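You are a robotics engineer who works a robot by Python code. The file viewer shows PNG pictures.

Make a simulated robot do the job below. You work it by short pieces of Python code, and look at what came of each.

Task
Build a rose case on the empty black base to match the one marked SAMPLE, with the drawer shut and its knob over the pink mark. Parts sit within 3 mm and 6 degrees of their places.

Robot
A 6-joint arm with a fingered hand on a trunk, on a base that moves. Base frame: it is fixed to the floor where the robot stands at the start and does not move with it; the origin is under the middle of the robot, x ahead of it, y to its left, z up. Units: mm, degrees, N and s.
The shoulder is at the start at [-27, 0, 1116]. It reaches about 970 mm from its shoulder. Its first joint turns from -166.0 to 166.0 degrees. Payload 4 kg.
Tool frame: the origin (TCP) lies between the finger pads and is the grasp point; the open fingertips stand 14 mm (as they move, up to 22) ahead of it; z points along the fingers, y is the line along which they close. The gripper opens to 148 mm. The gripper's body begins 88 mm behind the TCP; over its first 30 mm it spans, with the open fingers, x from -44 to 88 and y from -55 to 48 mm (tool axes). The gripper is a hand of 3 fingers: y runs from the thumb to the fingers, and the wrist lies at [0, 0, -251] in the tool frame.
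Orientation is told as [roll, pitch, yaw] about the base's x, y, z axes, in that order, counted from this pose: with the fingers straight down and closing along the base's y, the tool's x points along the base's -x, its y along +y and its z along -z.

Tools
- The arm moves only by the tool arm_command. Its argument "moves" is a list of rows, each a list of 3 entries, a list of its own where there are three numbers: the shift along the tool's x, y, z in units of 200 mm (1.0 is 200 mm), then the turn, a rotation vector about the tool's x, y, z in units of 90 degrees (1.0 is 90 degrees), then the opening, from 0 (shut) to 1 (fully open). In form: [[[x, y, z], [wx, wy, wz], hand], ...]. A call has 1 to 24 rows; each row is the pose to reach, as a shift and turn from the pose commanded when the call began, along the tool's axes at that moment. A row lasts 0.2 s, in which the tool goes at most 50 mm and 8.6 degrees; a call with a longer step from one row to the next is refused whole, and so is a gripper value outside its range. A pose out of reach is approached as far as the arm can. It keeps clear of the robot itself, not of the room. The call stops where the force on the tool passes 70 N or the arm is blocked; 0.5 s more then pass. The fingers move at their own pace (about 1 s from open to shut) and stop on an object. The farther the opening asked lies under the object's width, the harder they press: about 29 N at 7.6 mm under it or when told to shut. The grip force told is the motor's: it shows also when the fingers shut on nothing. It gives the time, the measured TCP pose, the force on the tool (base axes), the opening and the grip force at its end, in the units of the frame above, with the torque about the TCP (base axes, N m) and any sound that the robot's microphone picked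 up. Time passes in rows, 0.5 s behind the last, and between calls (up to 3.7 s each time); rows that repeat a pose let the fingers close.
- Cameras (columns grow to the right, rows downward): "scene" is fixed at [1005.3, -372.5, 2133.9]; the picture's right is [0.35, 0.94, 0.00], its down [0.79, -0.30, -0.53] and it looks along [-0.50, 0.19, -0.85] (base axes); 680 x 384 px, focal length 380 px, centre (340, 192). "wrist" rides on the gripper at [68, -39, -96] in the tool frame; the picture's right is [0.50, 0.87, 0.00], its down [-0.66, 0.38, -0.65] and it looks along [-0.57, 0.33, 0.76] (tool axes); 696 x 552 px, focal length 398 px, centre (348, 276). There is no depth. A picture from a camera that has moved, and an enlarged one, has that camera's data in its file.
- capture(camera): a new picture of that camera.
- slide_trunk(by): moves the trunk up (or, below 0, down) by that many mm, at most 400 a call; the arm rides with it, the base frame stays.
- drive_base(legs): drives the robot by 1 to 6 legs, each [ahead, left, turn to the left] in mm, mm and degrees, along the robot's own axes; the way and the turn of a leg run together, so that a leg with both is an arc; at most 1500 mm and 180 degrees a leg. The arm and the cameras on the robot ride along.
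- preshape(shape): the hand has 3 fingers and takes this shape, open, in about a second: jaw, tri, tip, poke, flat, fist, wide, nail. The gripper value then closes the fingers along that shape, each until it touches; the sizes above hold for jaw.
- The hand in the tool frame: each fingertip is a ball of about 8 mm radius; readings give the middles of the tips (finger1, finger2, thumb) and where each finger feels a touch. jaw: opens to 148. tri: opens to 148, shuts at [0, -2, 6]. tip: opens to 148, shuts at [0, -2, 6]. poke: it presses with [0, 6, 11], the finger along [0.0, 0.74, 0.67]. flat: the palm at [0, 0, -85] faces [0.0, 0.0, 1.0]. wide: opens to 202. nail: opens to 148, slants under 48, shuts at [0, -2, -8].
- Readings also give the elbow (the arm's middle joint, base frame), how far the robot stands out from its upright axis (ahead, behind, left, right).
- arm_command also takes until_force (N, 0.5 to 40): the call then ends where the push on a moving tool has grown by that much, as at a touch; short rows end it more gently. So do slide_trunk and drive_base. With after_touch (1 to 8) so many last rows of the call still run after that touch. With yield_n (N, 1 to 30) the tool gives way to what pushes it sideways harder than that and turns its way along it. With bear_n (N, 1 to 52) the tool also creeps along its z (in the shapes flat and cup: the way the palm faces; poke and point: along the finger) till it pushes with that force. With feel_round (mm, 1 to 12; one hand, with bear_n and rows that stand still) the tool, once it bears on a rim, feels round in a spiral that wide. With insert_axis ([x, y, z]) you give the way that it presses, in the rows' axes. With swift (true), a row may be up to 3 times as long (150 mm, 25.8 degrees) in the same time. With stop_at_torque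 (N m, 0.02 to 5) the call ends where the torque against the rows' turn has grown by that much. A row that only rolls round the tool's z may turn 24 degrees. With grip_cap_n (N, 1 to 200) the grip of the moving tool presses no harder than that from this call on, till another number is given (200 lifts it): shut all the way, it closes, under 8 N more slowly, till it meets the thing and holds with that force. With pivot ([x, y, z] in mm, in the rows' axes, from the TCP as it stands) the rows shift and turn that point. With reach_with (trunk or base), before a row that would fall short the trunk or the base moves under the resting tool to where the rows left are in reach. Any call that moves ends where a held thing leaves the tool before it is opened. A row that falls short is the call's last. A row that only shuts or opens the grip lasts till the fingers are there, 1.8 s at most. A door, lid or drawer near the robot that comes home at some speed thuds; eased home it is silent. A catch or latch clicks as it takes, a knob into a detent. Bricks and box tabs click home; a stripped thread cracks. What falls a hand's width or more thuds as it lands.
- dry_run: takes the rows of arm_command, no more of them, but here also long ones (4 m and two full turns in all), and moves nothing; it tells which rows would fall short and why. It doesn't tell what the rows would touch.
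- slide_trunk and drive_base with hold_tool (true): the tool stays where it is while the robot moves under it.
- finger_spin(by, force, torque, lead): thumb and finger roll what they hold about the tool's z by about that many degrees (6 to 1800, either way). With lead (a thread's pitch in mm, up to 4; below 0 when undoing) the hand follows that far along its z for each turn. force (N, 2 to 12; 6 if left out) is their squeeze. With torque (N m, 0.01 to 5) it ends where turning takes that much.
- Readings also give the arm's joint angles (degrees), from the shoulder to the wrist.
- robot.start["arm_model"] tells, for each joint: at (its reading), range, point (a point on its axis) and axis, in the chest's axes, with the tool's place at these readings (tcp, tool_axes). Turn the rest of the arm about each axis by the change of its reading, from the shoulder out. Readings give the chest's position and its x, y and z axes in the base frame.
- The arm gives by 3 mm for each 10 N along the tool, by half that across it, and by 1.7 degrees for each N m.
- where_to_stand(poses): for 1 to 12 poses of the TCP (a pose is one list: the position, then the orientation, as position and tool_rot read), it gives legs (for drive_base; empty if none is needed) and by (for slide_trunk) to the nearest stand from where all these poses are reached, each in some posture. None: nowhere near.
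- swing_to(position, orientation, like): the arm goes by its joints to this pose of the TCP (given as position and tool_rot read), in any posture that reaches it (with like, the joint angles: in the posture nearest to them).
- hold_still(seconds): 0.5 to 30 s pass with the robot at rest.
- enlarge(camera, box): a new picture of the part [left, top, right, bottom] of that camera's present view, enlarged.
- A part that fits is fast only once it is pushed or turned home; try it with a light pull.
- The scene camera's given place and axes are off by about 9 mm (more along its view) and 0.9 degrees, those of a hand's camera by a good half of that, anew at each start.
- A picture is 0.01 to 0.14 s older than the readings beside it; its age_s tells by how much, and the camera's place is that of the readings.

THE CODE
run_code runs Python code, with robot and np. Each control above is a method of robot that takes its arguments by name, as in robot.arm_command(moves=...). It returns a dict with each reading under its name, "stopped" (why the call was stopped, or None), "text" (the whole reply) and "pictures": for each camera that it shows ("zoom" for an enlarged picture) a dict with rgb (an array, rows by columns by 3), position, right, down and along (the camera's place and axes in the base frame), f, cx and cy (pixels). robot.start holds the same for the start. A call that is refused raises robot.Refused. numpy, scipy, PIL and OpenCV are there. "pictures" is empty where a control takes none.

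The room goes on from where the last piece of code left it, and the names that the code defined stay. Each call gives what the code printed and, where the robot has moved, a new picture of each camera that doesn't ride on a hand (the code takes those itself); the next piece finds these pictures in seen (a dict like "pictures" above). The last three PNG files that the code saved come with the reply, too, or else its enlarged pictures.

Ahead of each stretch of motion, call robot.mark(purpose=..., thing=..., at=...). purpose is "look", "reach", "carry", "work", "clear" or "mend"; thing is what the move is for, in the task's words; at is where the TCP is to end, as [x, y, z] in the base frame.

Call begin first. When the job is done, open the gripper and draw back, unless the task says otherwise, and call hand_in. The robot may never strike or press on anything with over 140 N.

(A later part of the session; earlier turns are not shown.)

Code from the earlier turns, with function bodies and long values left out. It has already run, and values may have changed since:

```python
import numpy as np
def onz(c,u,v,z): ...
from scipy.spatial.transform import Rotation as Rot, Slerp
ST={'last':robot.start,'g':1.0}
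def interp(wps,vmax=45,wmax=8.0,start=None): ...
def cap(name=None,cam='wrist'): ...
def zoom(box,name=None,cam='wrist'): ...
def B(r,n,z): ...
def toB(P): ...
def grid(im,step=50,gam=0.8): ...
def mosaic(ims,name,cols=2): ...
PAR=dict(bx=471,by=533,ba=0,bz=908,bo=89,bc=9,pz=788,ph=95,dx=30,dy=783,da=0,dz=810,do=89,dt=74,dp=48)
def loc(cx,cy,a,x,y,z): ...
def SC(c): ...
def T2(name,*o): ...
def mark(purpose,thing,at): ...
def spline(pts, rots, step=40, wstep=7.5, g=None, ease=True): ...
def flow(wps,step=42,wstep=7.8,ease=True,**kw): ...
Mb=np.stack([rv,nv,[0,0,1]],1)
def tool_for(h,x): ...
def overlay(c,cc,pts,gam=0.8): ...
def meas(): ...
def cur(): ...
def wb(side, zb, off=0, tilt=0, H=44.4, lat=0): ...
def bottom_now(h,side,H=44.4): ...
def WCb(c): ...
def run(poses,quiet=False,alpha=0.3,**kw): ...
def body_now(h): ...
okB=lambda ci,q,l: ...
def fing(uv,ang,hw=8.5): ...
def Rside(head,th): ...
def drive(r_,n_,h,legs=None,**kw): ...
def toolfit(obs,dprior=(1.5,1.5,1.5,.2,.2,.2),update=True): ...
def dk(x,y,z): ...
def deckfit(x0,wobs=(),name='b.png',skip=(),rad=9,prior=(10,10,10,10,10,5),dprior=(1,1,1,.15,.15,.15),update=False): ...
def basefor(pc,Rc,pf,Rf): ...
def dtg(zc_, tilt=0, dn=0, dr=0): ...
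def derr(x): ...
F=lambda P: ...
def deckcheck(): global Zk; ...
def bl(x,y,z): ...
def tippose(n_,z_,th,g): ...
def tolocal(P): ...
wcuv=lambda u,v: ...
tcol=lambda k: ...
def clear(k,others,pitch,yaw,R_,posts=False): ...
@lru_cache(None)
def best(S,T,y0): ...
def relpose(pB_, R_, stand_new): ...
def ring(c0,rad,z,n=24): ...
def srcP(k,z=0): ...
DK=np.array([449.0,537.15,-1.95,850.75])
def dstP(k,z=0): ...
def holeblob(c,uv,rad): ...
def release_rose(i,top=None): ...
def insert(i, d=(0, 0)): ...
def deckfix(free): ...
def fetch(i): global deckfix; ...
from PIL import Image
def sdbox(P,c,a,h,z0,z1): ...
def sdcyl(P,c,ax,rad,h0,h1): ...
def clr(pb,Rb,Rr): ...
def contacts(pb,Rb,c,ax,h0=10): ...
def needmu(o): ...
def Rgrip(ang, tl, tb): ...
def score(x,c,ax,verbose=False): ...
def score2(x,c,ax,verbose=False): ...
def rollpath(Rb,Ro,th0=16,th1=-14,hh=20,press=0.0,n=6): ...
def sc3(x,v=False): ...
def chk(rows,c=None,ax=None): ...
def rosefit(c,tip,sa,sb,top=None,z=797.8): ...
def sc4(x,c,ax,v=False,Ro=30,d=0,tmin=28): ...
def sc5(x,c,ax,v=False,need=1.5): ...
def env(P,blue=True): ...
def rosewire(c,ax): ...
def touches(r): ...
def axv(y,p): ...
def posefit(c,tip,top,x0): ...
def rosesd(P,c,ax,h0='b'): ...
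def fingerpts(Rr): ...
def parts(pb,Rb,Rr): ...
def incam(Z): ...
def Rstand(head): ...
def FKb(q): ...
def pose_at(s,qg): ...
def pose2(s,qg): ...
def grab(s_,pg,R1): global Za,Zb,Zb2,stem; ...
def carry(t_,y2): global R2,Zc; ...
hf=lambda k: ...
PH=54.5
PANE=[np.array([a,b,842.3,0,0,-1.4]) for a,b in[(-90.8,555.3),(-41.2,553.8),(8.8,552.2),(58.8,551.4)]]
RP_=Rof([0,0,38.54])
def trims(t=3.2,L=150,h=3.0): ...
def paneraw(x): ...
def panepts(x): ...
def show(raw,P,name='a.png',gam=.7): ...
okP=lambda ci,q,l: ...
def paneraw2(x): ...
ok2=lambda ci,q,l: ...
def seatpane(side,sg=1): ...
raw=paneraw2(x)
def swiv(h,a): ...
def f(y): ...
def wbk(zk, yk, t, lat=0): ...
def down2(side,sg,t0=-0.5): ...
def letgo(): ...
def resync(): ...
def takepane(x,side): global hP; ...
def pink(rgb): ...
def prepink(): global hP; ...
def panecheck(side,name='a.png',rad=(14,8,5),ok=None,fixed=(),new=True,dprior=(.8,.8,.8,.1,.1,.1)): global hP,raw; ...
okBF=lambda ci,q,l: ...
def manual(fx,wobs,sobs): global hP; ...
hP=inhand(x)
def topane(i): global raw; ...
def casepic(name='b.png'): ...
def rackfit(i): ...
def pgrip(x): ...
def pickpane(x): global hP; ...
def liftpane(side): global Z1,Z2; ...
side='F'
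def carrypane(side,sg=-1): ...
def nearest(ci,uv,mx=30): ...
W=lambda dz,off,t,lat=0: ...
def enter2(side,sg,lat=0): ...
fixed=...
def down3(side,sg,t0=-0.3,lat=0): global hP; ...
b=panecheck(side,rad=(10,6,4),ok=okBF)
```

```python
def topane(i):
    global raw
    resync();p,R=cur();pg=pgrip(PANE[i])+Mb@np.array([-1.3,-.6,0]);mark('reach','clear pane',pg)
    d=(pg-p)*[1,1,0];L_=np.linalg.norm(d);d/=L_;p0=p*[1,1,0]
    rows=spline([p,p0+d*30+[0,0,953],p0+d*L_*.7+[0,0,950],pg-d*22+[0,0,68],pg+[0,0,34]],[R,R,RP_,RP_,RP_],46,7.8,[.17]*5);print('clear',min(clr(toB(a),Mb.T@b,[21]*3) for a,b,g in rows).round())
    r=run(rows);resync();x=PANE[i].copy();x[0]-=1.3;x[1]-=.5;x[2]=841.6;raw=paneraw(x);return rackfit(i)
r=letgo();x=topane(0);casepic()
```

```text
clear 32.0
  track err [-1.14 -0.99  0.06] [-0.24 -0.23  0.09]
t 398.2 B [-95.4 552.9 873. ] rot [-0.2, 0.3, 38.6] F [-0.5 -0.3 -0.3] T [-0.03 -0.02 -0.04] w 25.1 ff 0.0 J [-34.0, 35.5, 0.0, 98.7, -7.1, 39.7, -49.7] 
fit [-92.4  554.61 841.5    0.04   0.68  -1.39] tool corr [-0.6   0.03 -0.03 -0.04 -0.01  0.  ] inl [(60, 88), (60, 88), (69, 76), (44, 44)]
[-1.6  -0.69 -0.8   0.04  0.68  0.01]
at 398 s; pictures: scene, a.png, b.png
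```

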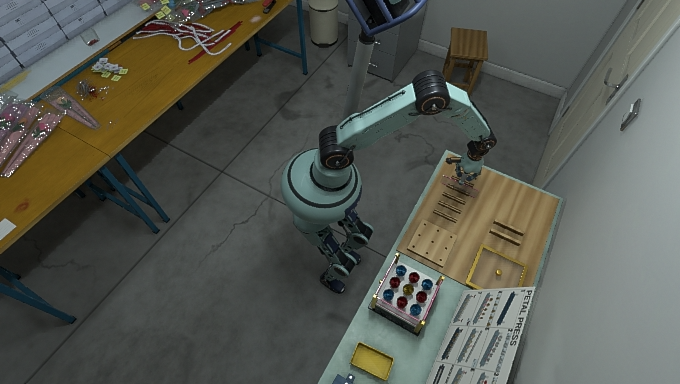

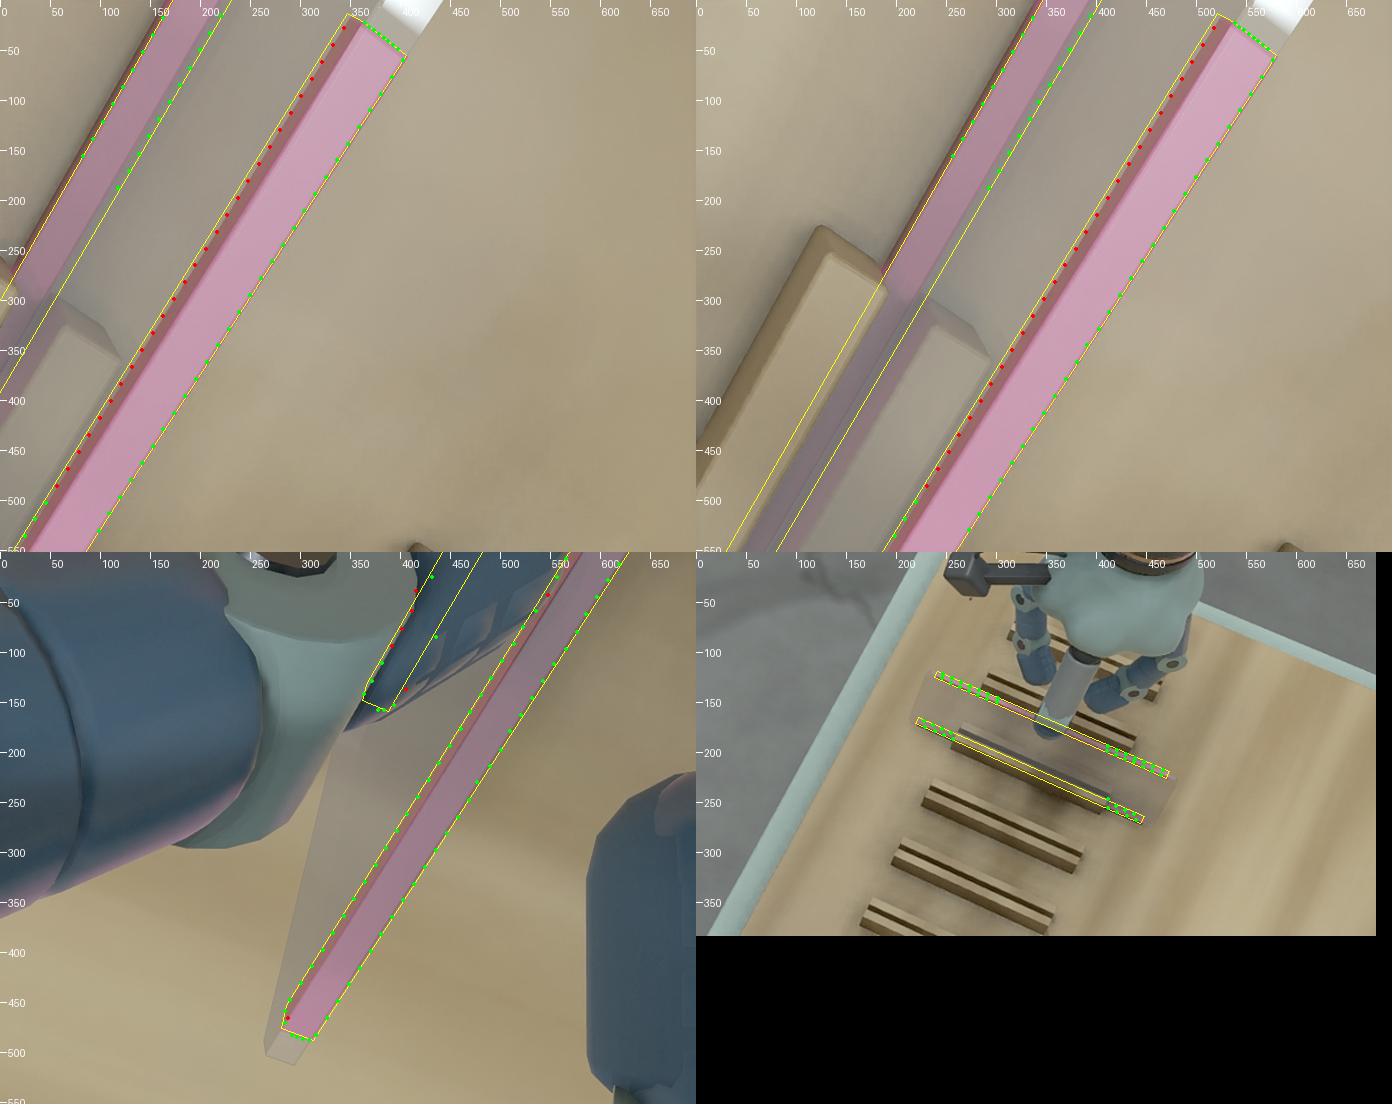

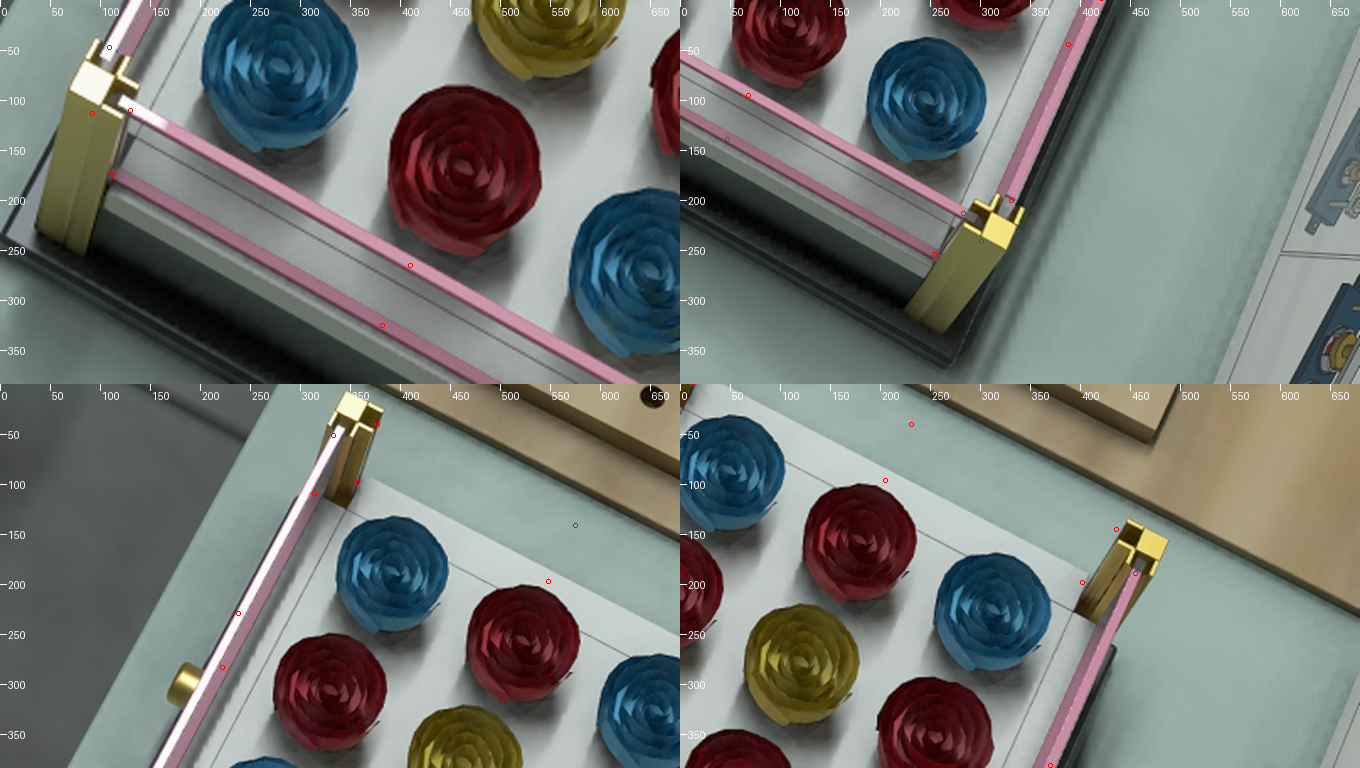

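```python
side='L';r=pickpane(x)
assert r['grip_width']<7 and min(t[2] for t in r['fingertips'])>2.5
r=liftpane(side);assert hP[0][2]<-1.5 and not r['stopped']
r=carrypane(side);prepink();keep=(ST['cmd'],hP);b=panecheck(side,rad=(12,7,5),ok=ok2)
```

```text
track err [0.61 0.25 0.01] [0.28 0.1  0.06]
t 400.9 B [-94.2 554.5 838.7] rot [0.1, -0.3, 38.6] F [-0.   0.  -0.1] T [-0.01 -0.02 -0.01] w 3.1 ff 19.7 J [-33.6, 39.1, 0.0, 99.0, -7.8, 35.0, -49.4] 
    {'touch': [None, None, [0.5, -5.1, 5.7]]}
[[5.3, 2.8, 5.2], [-4.8, 4.6, 5.0], [0.2, -9.2, 4.0]] [None, None, [0.5, -5.1, 5.7]]
in hand [ 0.1 -2.5 -3.5]
  track err [ 0.37 -0.34  1.31] [0.22 0.16 0.01]
t 402.2 B [-94.5 554.  858.9] rot [0.2, -0.3, 38.6] F [ 0.2  0.2 -0.3] T [-0.01  0.03  0.01] w 3.4 ff 19.7 J [-33.7, 36.9, 0.0, 99.2, -7.5, 37.0, -49.7] 
    {'touch': [None, None, [-0.3, -5.3, 4.6]]}
prefit -0.74 [ 0.5 -0.5 -1.4 -1.1 -1.9  0.6]
[ 0.8 -3.1 -4.9]
pane clearance [ 33  62  96 116 129 138 134 131 130 129 114  75  39  18   6]
t 403.7 B [-32.5 555.2 953.3] rot [0.1, 0.2, 38.8] F [ 0.9 -0.2  0.1] T [0.06 0.   0.02] w 0.0 ff 12.6 J [-28.3, 23.2, 0.0, 104.4, -5.0, 45.5, -57.5] STOP stopped in row 6: the held thing left the tool; the commanded pose is now the measured one
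    {'heard': 'thud'}
Traceback (most recent call last):
  File "code206", line 4, in <module>
    r=carrypane(side);prepink();keep=(ST['cmd'],hP);b=panecheck(side,rad=(12,7,5),ok=ok2)
  File "code200", line 7, in carrypane
    r=run(rows);assert not r['stopped'];resync();return r
                       ^^^^^^^^^^^^^^^^
AssertionError
at 404 s; pictures: scene, a.png
```

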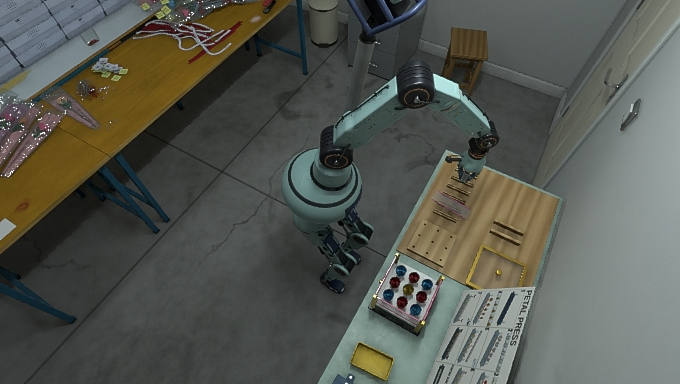

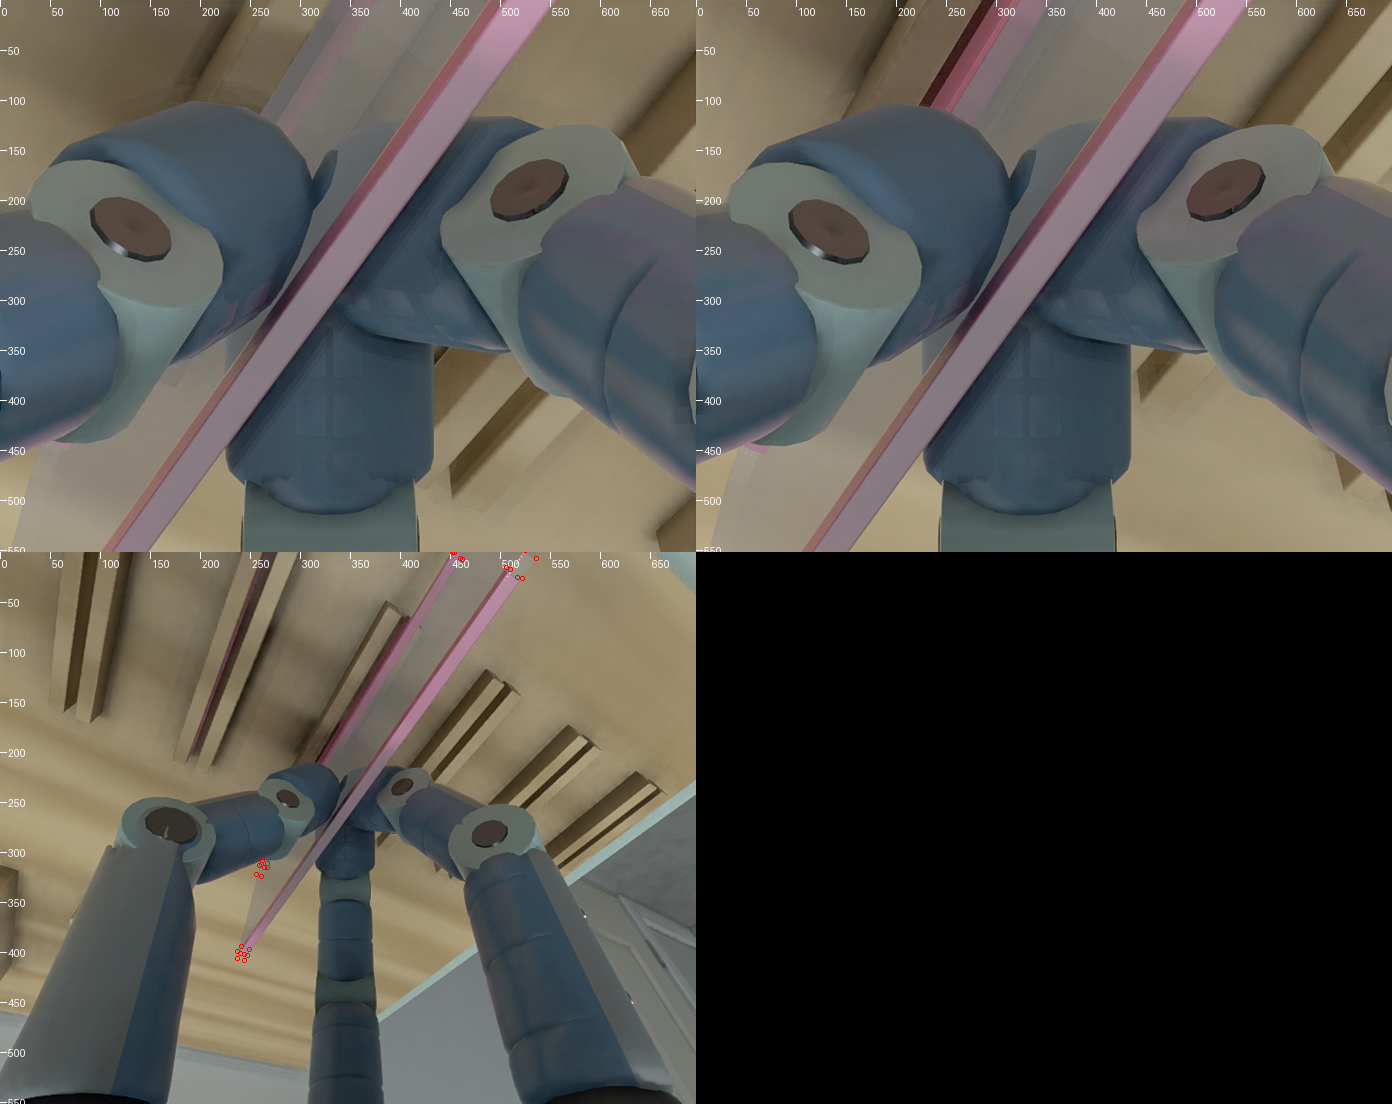

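```python
r=ST['last'];print(r['text']);resync()
w1=cap();Image.fromarray(w1['rgb']).resize((1392,1104),Image.BICUBIC).save('a.png')
Sz=zoom([420,183,490,227],None,'scene');grid(Sz['rgb'],gam=.8).resize((1360,768),Image.BICUBIC).save('b.png')
```

```text
t: 403.7
position: [404.4, 381.8, 953.3]
tool_rot: [0.1, 0.2, 38.8]
wrist_force: [0.4, -0.8, 0.1]
torque: [0.04, -0.04, 0.02]
grip_width: 0.0
finger_force: 12.6
shape: jaw
fingertips: [[7.1, 1.7, 6.6], [-7.8, 3.8, 6.9], [0.3, -6.9, 6.5]]
joint angles: [-28.3, 23.2, 0.0, 104.4, -5.0, 45.5, -57.5]
elbow: [312.8, 126.3, 1418.1]
joints allow a turn about the tool's z of: [230.0, -110.0]
trunk travel left (down, up): [-267.0, 50.0]
robot x, y, heading: [231.1, -55.2, 39.8]
stands out: [473.0, 283.0, 334.0, 260.0]
chest position: [187.6, -91.5, 1119.8]
chest axes: [[0.7631, 0.6307, -0.141], [-0.6372, 0.7707, -0.0018], [0.1075, 0.0913, 0.99]]
heard: thud
stops so far: 1
stopped in row 6: the held thing left the tool; the commanded pose is now the measured one
at 404 s; pictures: a.png, b.png
```

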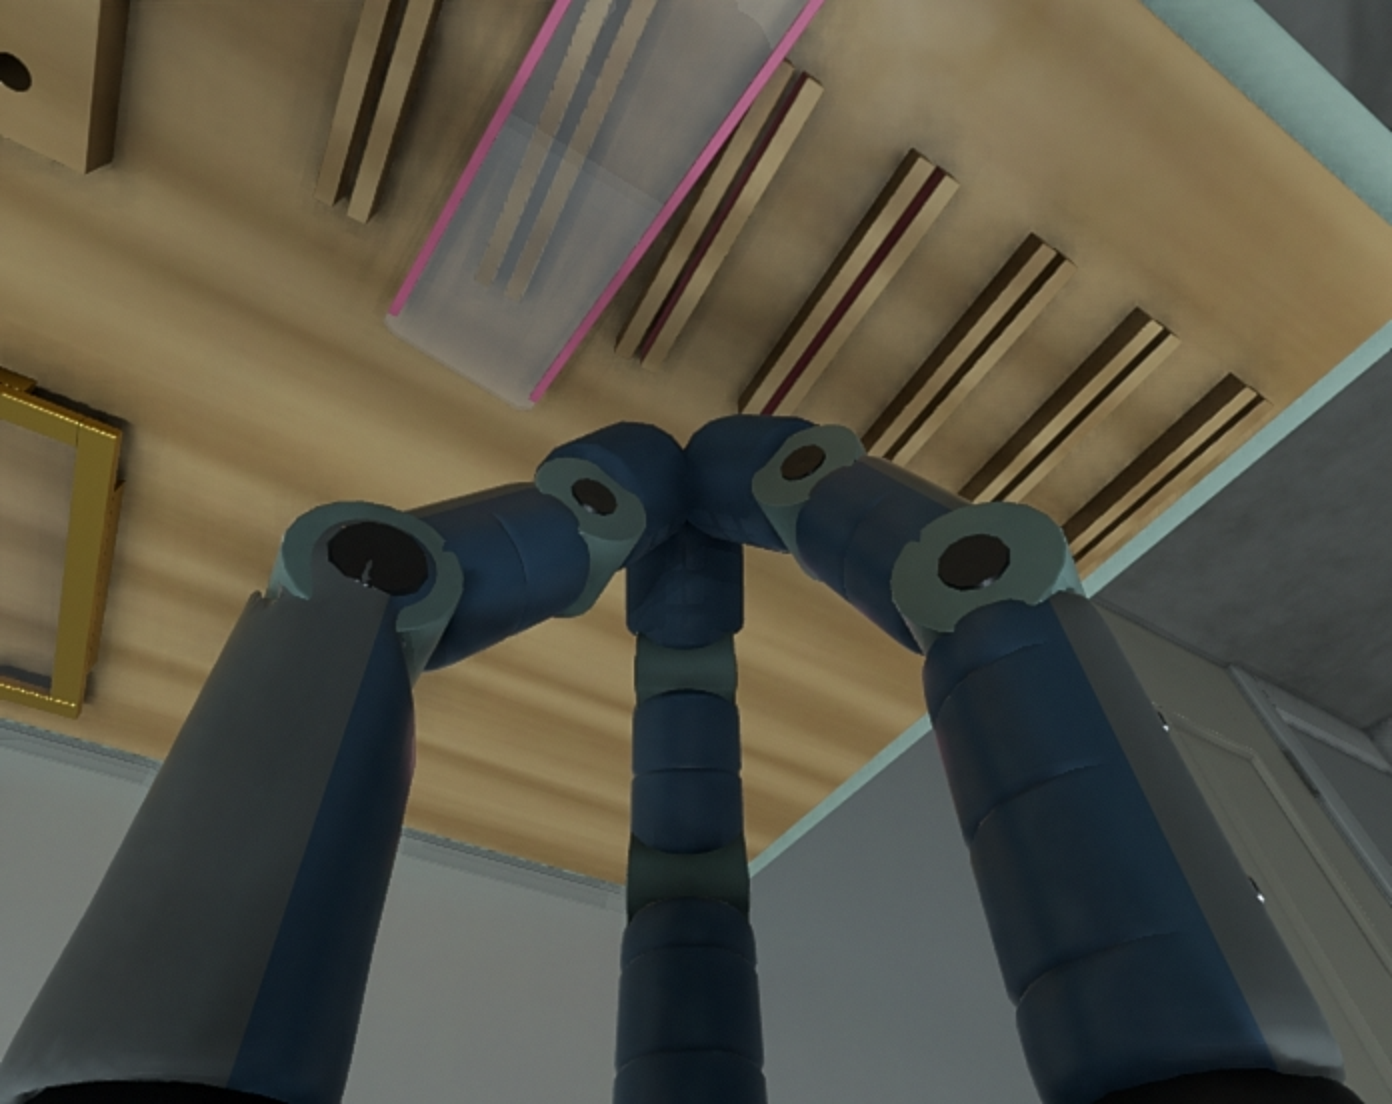

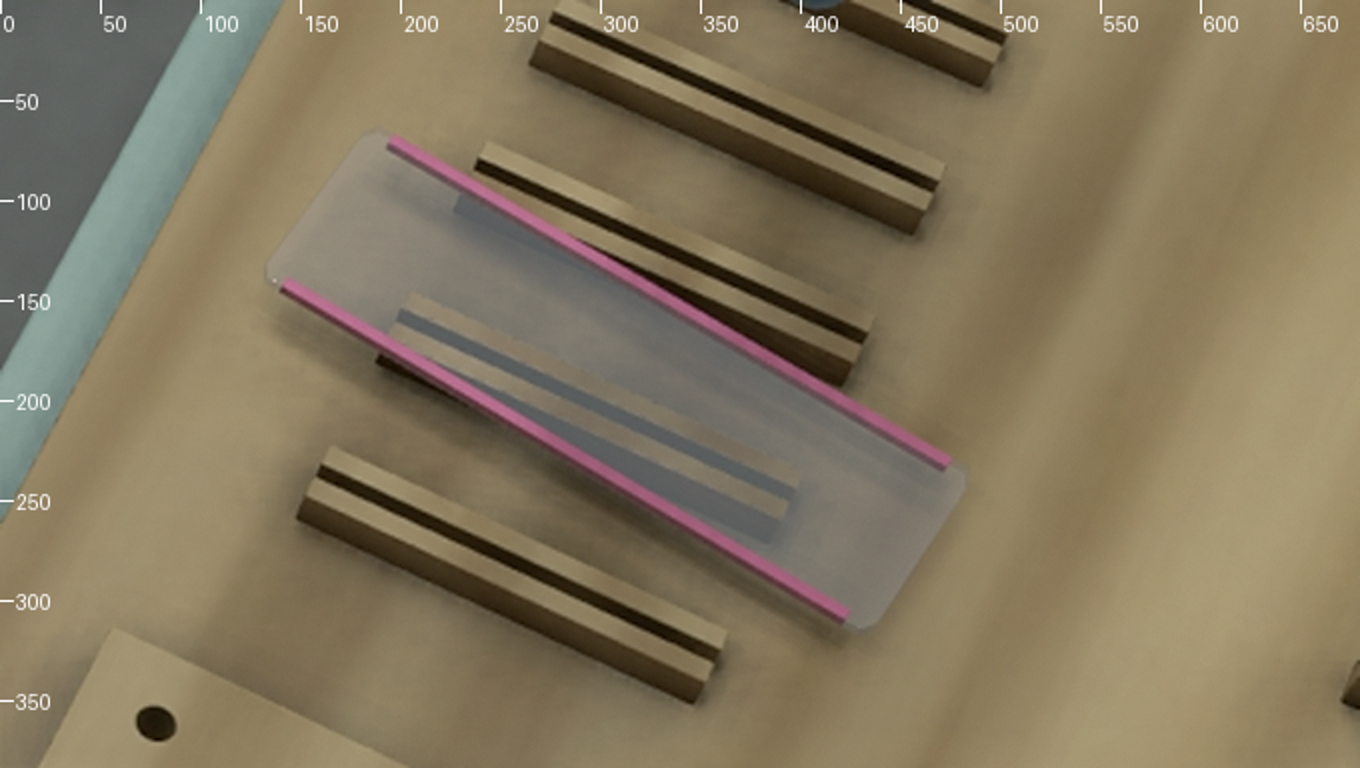

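```python
c1=WCb(w1);sz=SC(Sz)
Za=zoom([170,110,310,221]);Zb=zoom([290,10,430,121]);Zc=zoom([290,110,430,221]);Zd=zoom([140,20,280,131])
mosaic([grid(k['rgb'],gam=.7) for k in(Za,Zb,Zc,Zd)],'a.png')
T2('trim BR',(c1,393/2,315/2),(sz,423,308));T2('trim BL',(c1,535/2,401/2),(sz,474,232))
T2('rackB back right top',(c1,630/2,359/2),(sz,428,178));T2('rackB front left top',(c1,823/2,83/2),(sz,243,70));T2('rackC back right top',(c1,333/2,205/2),(sz,354,338))
T2('rackB back left top',(c1,654/2,368/2),(sz,437,158))
```

```text
trim BR [ 37.12 623.77 802.54] [0.6, 0.6]
trim BL [-14.68 631.88 801.51] [0.6, 0.6]
rackB back right top [-37.75 604.05 795.43] [1.1, 1.1]
rackB front left top [-48.38 503.82 801.36] [0.5, 0.5]
rackC back right top [ 63.32 601.38 795.89] [0.8, 0.8]
rackB back left top [-46.85 602.95 798.87] [0.4, 0.4]
at 404 s; pictures: a.png
```

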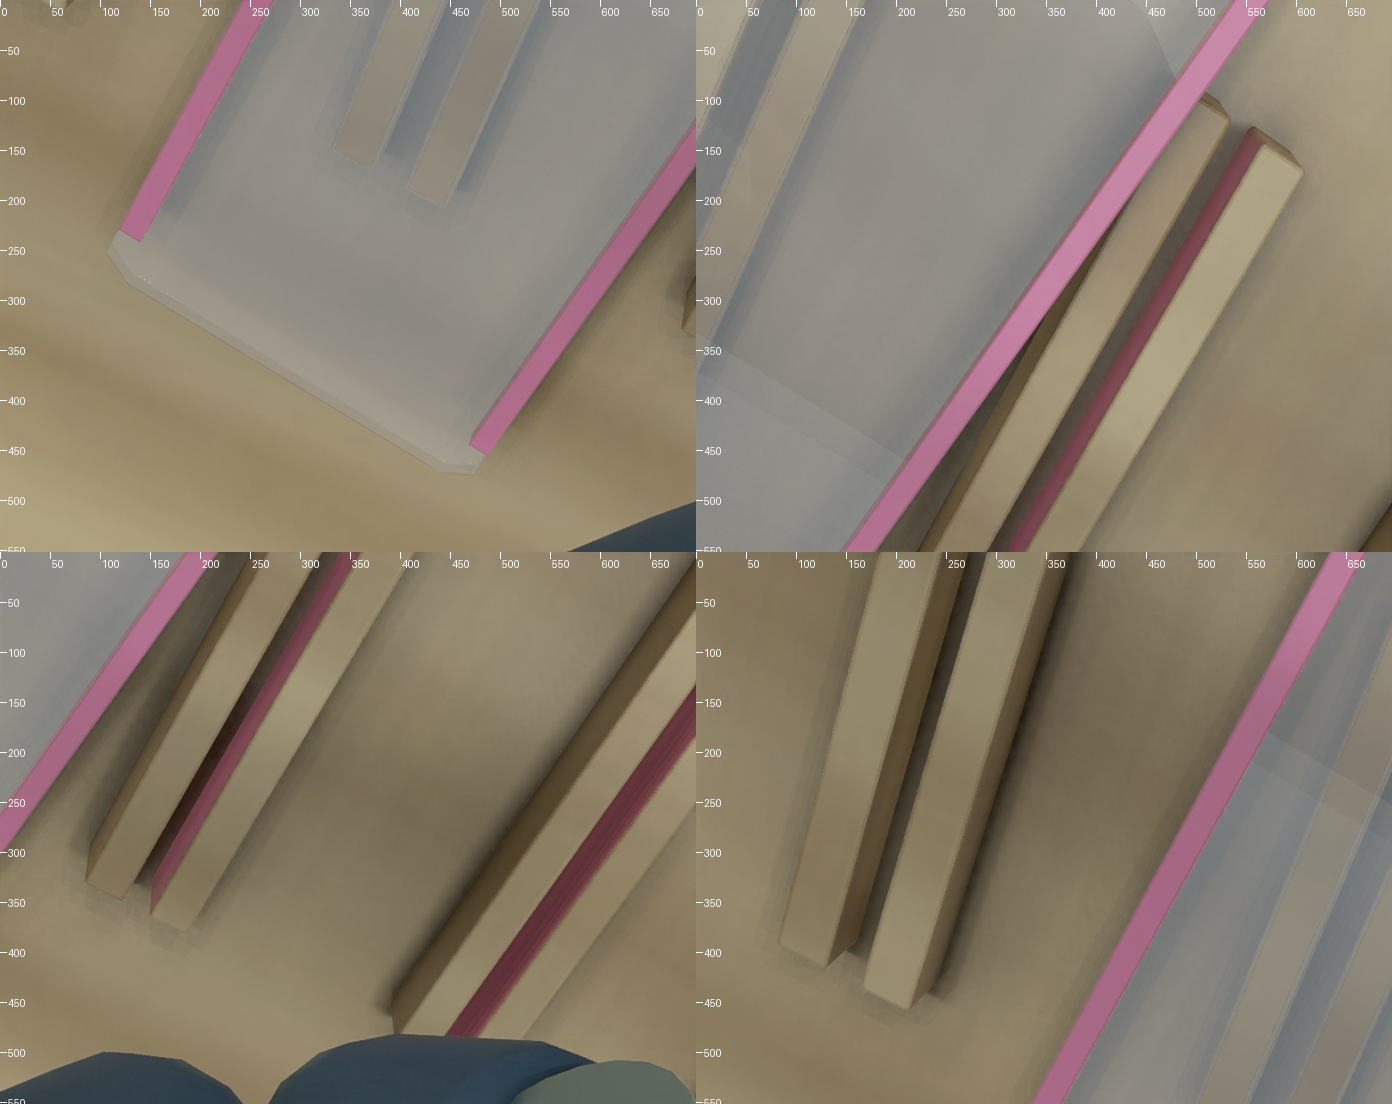

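```python
za,zb,zc_,zd=[WCb(k) for k in(Za,Zb,Zc,Zd)]
for nm,c,uv in[('B back outer right',zc_,(86,329)),('B back inner right',zc_,(124,348)),('B back inner left',zc_,(150,362)),('B back outer left',zc_,(188,381)),('B front inner right',zb,(534,120)),('B front inner left',zb,(568,143)),('B front outer left',zb,(608,171)),('A back right',za,(334,150)),('A back left',za,(443,207)),('C back right',zd,(84,392)),('C back left',zd,(213,458))]:
    print(nm,toB(onz(c,*uv,799.5)).round(1))
P=[toB(onz(sz,*k,801.5)) for k in[(141,143),(423,308),(194,71),(474,232)]];print(np.round(P,1));cP=np.mean(P,0);d=(P[1]+P[3]-P[0]-P[2]);print(cP,np.degrees(np.arctan2(d[1],d[0]))-90)
print([toB(onz(za,*k,802.5)).round(1) for k in[(130,235),(479,449)]])
def Rflat(a): return Rot.from_euler('z',a,degrees=True)*Rot.from_euler('y',90,degrees=True)
```

```text
B back outer right [-32.1 603.5 799.5]
B back inner right [-37.9 603.5 799.5]
B back inner left [-41.9 603.7 799.5]
B back outer left [-47.9 603.8 799.5]
B front inner right [-39.9 504.2 799.5]
B front inner left [-44.4 504.3 799.5]
B front outer left [-49.9 504.4 799.5]
A back right [ 17.7 602.3 799.5]
A back left [  2.7 602.8 799.5]
C back right [ 67.7 601.1 799.5]
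C back left [ 52.3 601.5 799.5]
[[ 14.8 475.9 801.5]
 [ 36.9 623.3 801.5]
 [-36.4 483.6 801.5]
 [-14.1 631.4 801.5]]
[  0.29 553.56 801.5 ] -8.540168347034765
[array([ 37.1, 624.4, 802.5]), array([-14.2, 632.2, 802.5])]
at 404 s; pictures: none, as the robot has not moved
```

```python
def Rpane(tl): return Mb@Rgrip(-1.3,tl,0)
xF=np.r_[0.3,553.9,801.0]
def flatpts(c,yaw,th=0):
    # pane with its centre at c; th = slope, right edge down
    Q=Rot.from_euler('z',yaw,degrees=True)*Rot.from_euler('y',th,degrees=True)
    return [Mb@(np.array(c)+Q.apply([a,b,1.5])) for a in(-27.25,-24.25,24.25,27.25) for b in(-74.8,0,74.8)]
RK=[(-41.2,553.7),(9.0,552.5),(58.8,551.3)]
def rackpts(): return [loc(*k,-1.3,a,b,799.5) for k in RK for a in(-7.75,7.75) for b in(-50,50)]
Rw=Rpane(8);gW=(74-8)/74;tipm=np.array([0,37,6.]);ps=B(-51,553.5,800.5)-Rw@tipm
p,R=cur();mark('mend','clear pane',ps)
r=flow([(ps+[0,0,70],Rw,gW),(ps+[0,0,24],Rw,gW)],step=30);print(r['fingertips']);resync();p,R=cur()
print([toB(p+R@np.array(t)).round(1) for t in r['fingertips']])
w1=cap();overlay(w1,WCb(w1),flatpts(xF,-8.54)+rackpts(),.8).resize((1392,1104),Image.BICUBIC).save('a.png')
Sz=zoom([420,183,490,227],None,'scene');overlay(Sz,SC(Sz),flatpts(xF,-8.54)+rackpts(),.8).resize((1360,768),Image.BICUBIC).save('b.png')
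```

```text
track err [ 2.12 -0.3   1.06] [ 0.11 -0.   -0.09]
t 405.6 B [-13.3 552.4 836.2] rot [-8.0, -0.3, 38.6] F [-0.1 -0.1  0.2] T [ 0.01 -0.01 -0.05] w 128.3 ff 0.1 J [-29.3, 36.9, 0.0, 104.6, -18.6, 36.7, -44.4] 
[[63.7, 36.8, 5.1], [-64.0, 36.3, 5.7], [-0.3, -73.9, 6.8]]
[array([-50.3, 489.6, 826.2]), array([-46.7, 617.2, 826.3]), array([ 61. , 550.9, 840.2])]
at 406 s; pictures: scene, a.png, b.png
```

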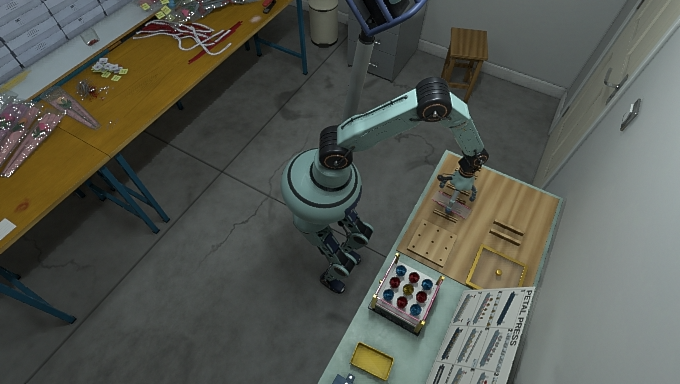

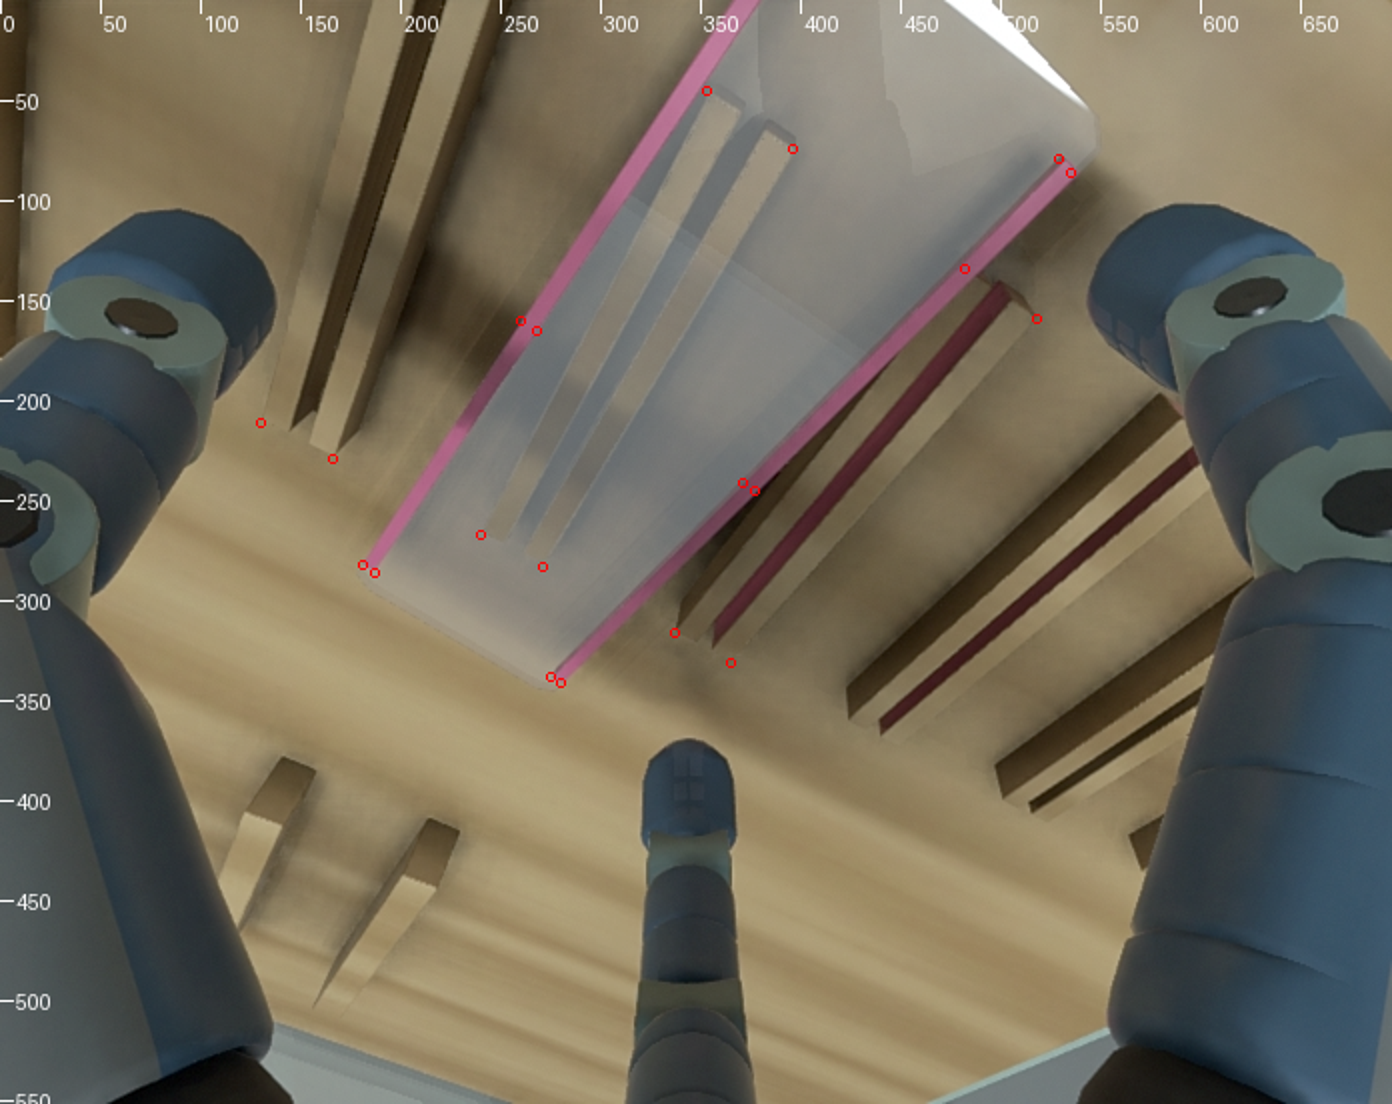

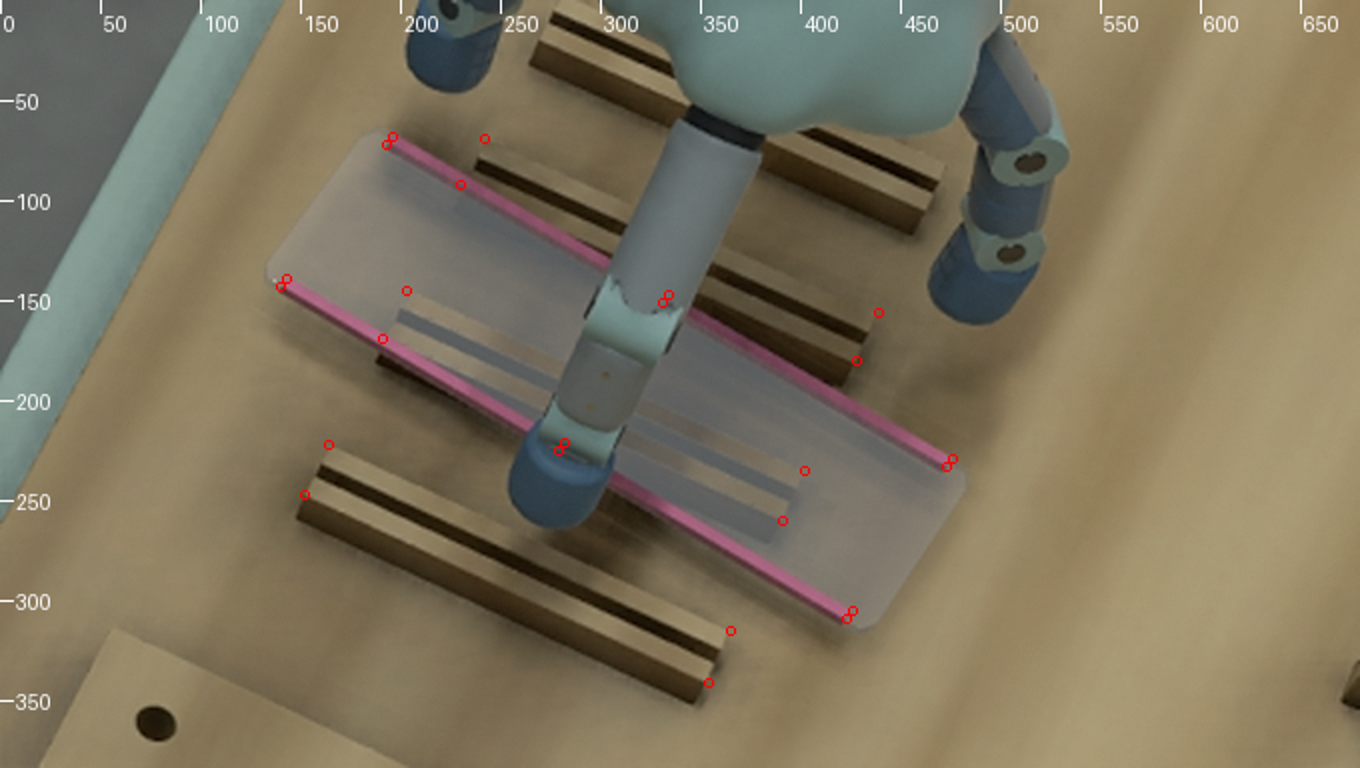

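```python
print(RK,xF,ps,toB(ps))
w=cap();S=zoom([270,250,370,320],None,'scene')
mosaic([overlay(w,WCb(w),flatpts(xF[:3] if len(xF)>3 else xF,-8.54)+rackpts(),.7),grid(seen['scene']['rgb'])],'a.png')
```

```text
[(-41.2, 553.7), (9.0, 552.5), (58.8, 551.3)] [  0.3 553.9 801. ] [413.59 366.89 811.59] [-15.2  552.66 811.59]
at 406 s; pictures: a.png
```

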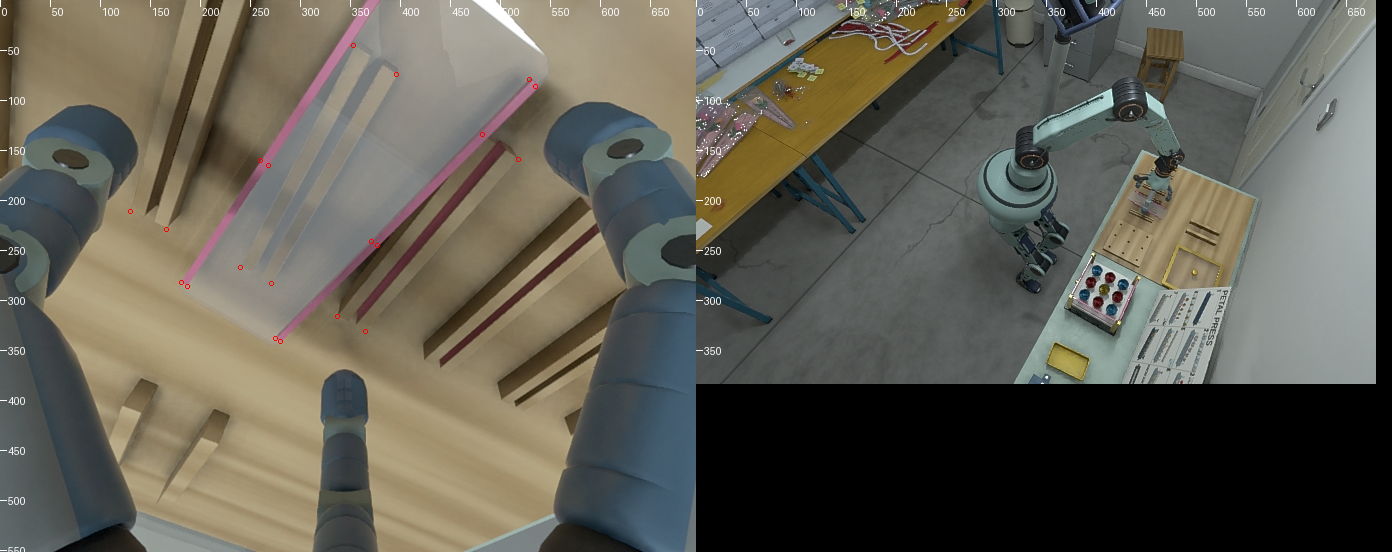

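```python
Rw=Rpane(8)
dr=Mb@np.array([np.cos(np.radians(-1.3)),np.sin(np.radians(-1.3)),0])
mark('mend','clear pane',ps+dr*27)
p,R=cur();g=ST['g']
r=run([(p+(ps-p)*s,Rw,g) for s in(.25,.6,.88,1.0)]+[(ps+dr*d,Rw,g) for d in(2,5,9,13,17,21,25,27)],until_force=4)
print([toB(np.array(f)).round(1) for f in r['fingertips']],r.get('touch'))
w=cap();mosaic([overlay(w,WCb(w),flatpts((11.5,552.8,801),-1.3)+rackpts(),.7)],'a.png')
```

```text
track err [-2.27 -1.74 -1.07] [ 0.16  0.04 -0.07]
t 408.7 B [ 10.3 549.8 810.5] rot [-8.0, -0.3, 38.6] F [-0.5 -0.4 -0.8] T [-0.01 -0.    0.04] w 130.3 ff 0.1 J [-26.7, 38.8, 0.0, 106.9, -20.6, 32.2, -44.4] 
[array([12.8, 72.5,  5.1]), array([-68.9, -25.7,   5.7]), array([ 56.4, -47.7,   6.8])] None
at 409 s; pictures: scene, a.png
```

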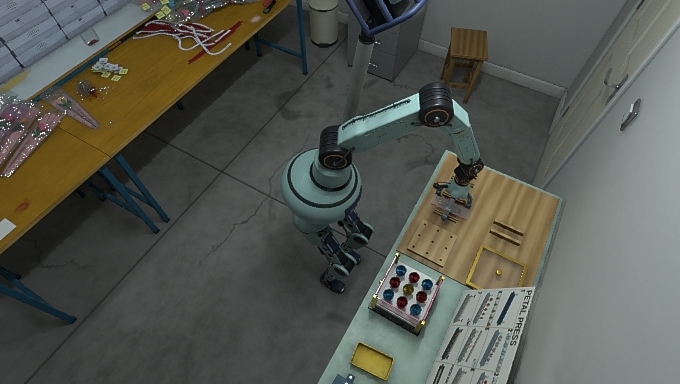

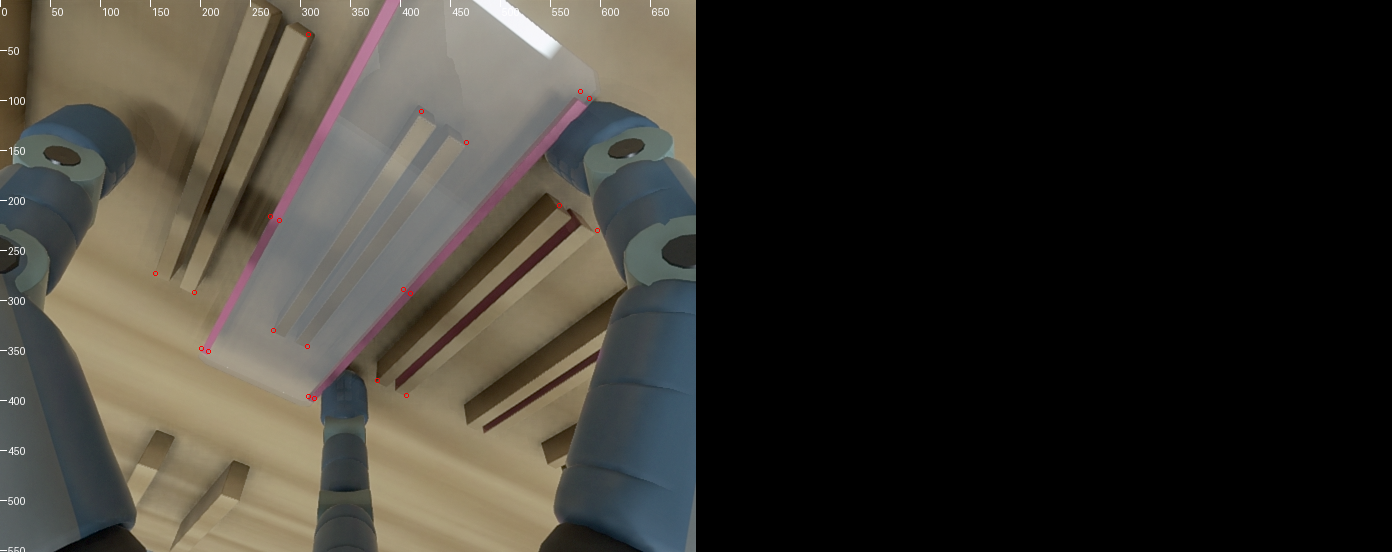

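```python
print(toB(cur()[0]),toB(meas()[0]))
ims=[]
for bx in([150,250,350,409],[380,70,620,260]):
    Z=zoom(bx);ims.append(overlay(Z,WCb(Z),flatpts((11.5,552.8,801),-1.3)+rackpts(),.7))
mosaic(ims,'a.png')
```

```text
[ 11.11 551.52 811.27] [  8.71 550.81 810.54]
at 409 s; pictures: a.png
```

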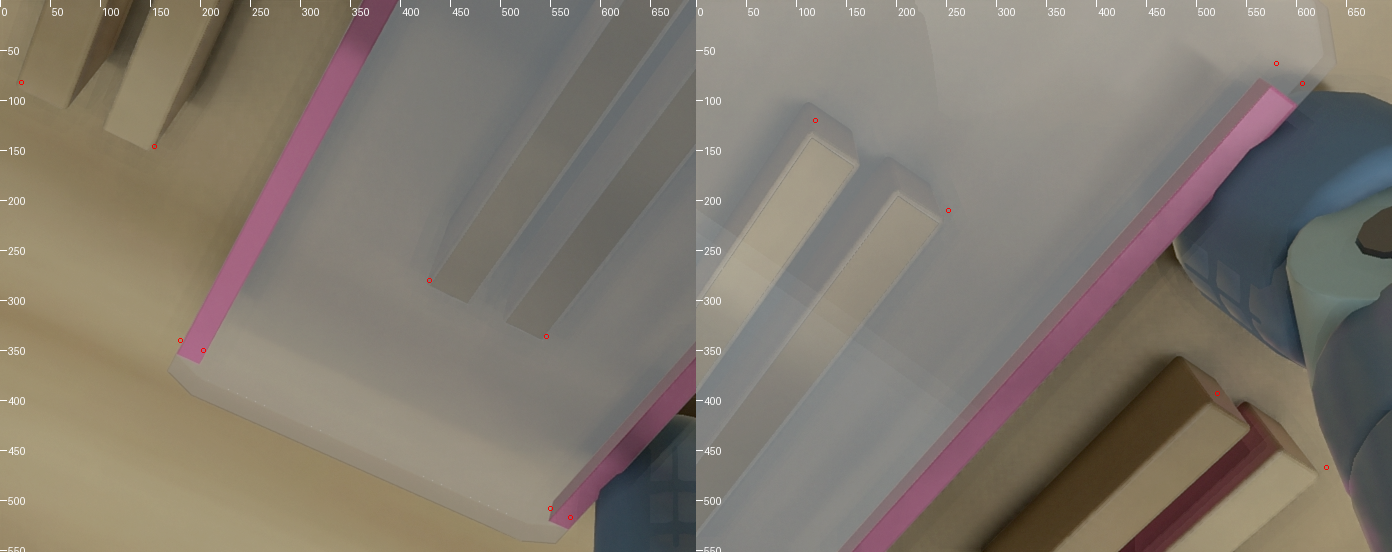

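```python
Za=zoom([150,250,350,409]);Zb=zoom([380,70,620,260])
def O(Z,u,v,z): return toB(onz(WCb(Z),u,v,z)).round(1)
try:
    print('rackA',O(Za,428,285,799.5),O(Za,545,339,799.5),O(Zb,114,132,799.5),O(Zb,246,219,799.5))
    print('rackC',O(Za,153,151,799.5))
    print('pane',O(Za,177,354,802.5),O(Za,570,529,802.5),O(Zb,600,105,802.5))
except Exception as e: print(e)
```

```text
rackA [ 17.8 603.2 799.5] [  2.3 603.2 799.5] [ 15.5 503.4 799.5] [  0.1 503.6 799.5]
rackC [ 52.2 602.2 799.5]
pane [ 40.1 629.6 802.5] [-15.1 630.5 802.5] [-18.3 480.1 802.5]
at 409 s; pictures: 1106_zoom.png, 1107_zoom.png
```

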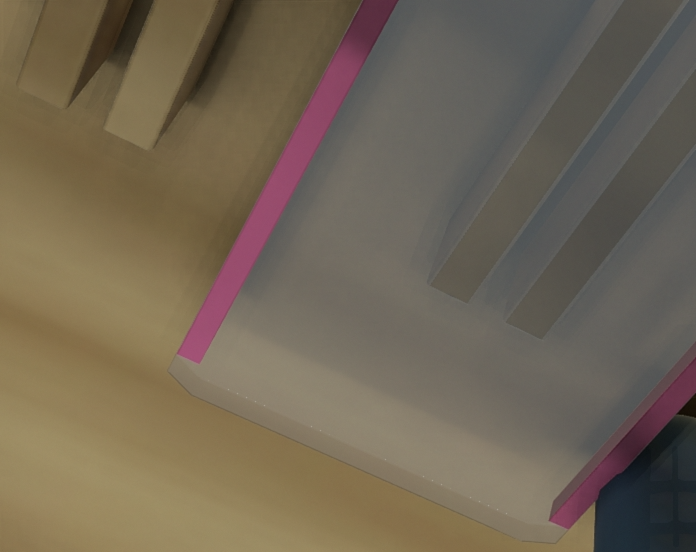

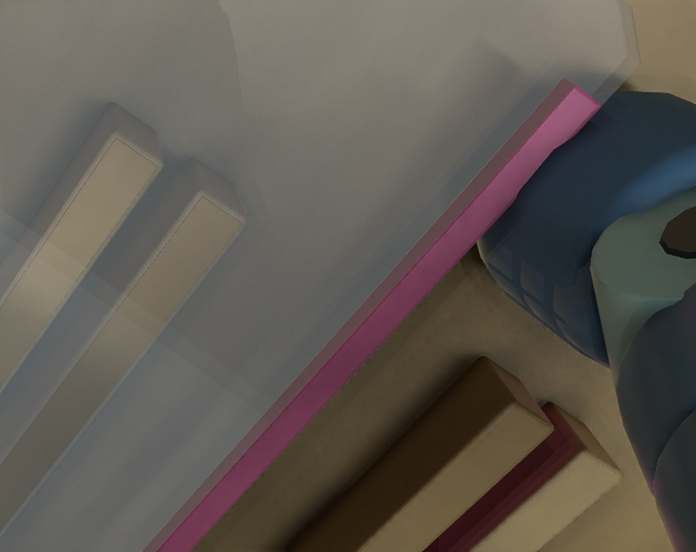

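```python
p,R=cur();mark('mend','clear pane',p+dr*5)
r=run([(p+dr*d,R,g) for d in(2,4.5,7,8.6,9.2,9.2,8,6.5,5)],until_force=4,alpha=0)
w=cap();mosaic([overlay(w,WCb(w),flatpts((20,554.8,799.5),-1.3,22)+rackpts(),.7)],'a.png')
```

```text
track err [-1.11 -1.4  -0.39] [ 0.13 -0.   -0.  ]
t 411.0 B [ 15.3 549.9 810.3] rot [-8.0, -0.3, 38.6] F [-0.2  0.1  0.6] T [ 0.01 -0.01  0.  ] w 130.3 ff 0.1 J [-26.2, 38.6, 0.0, 107.3, -20.7, 32.0, -44.8]
at 411 s; pictures: scene, a.png
```

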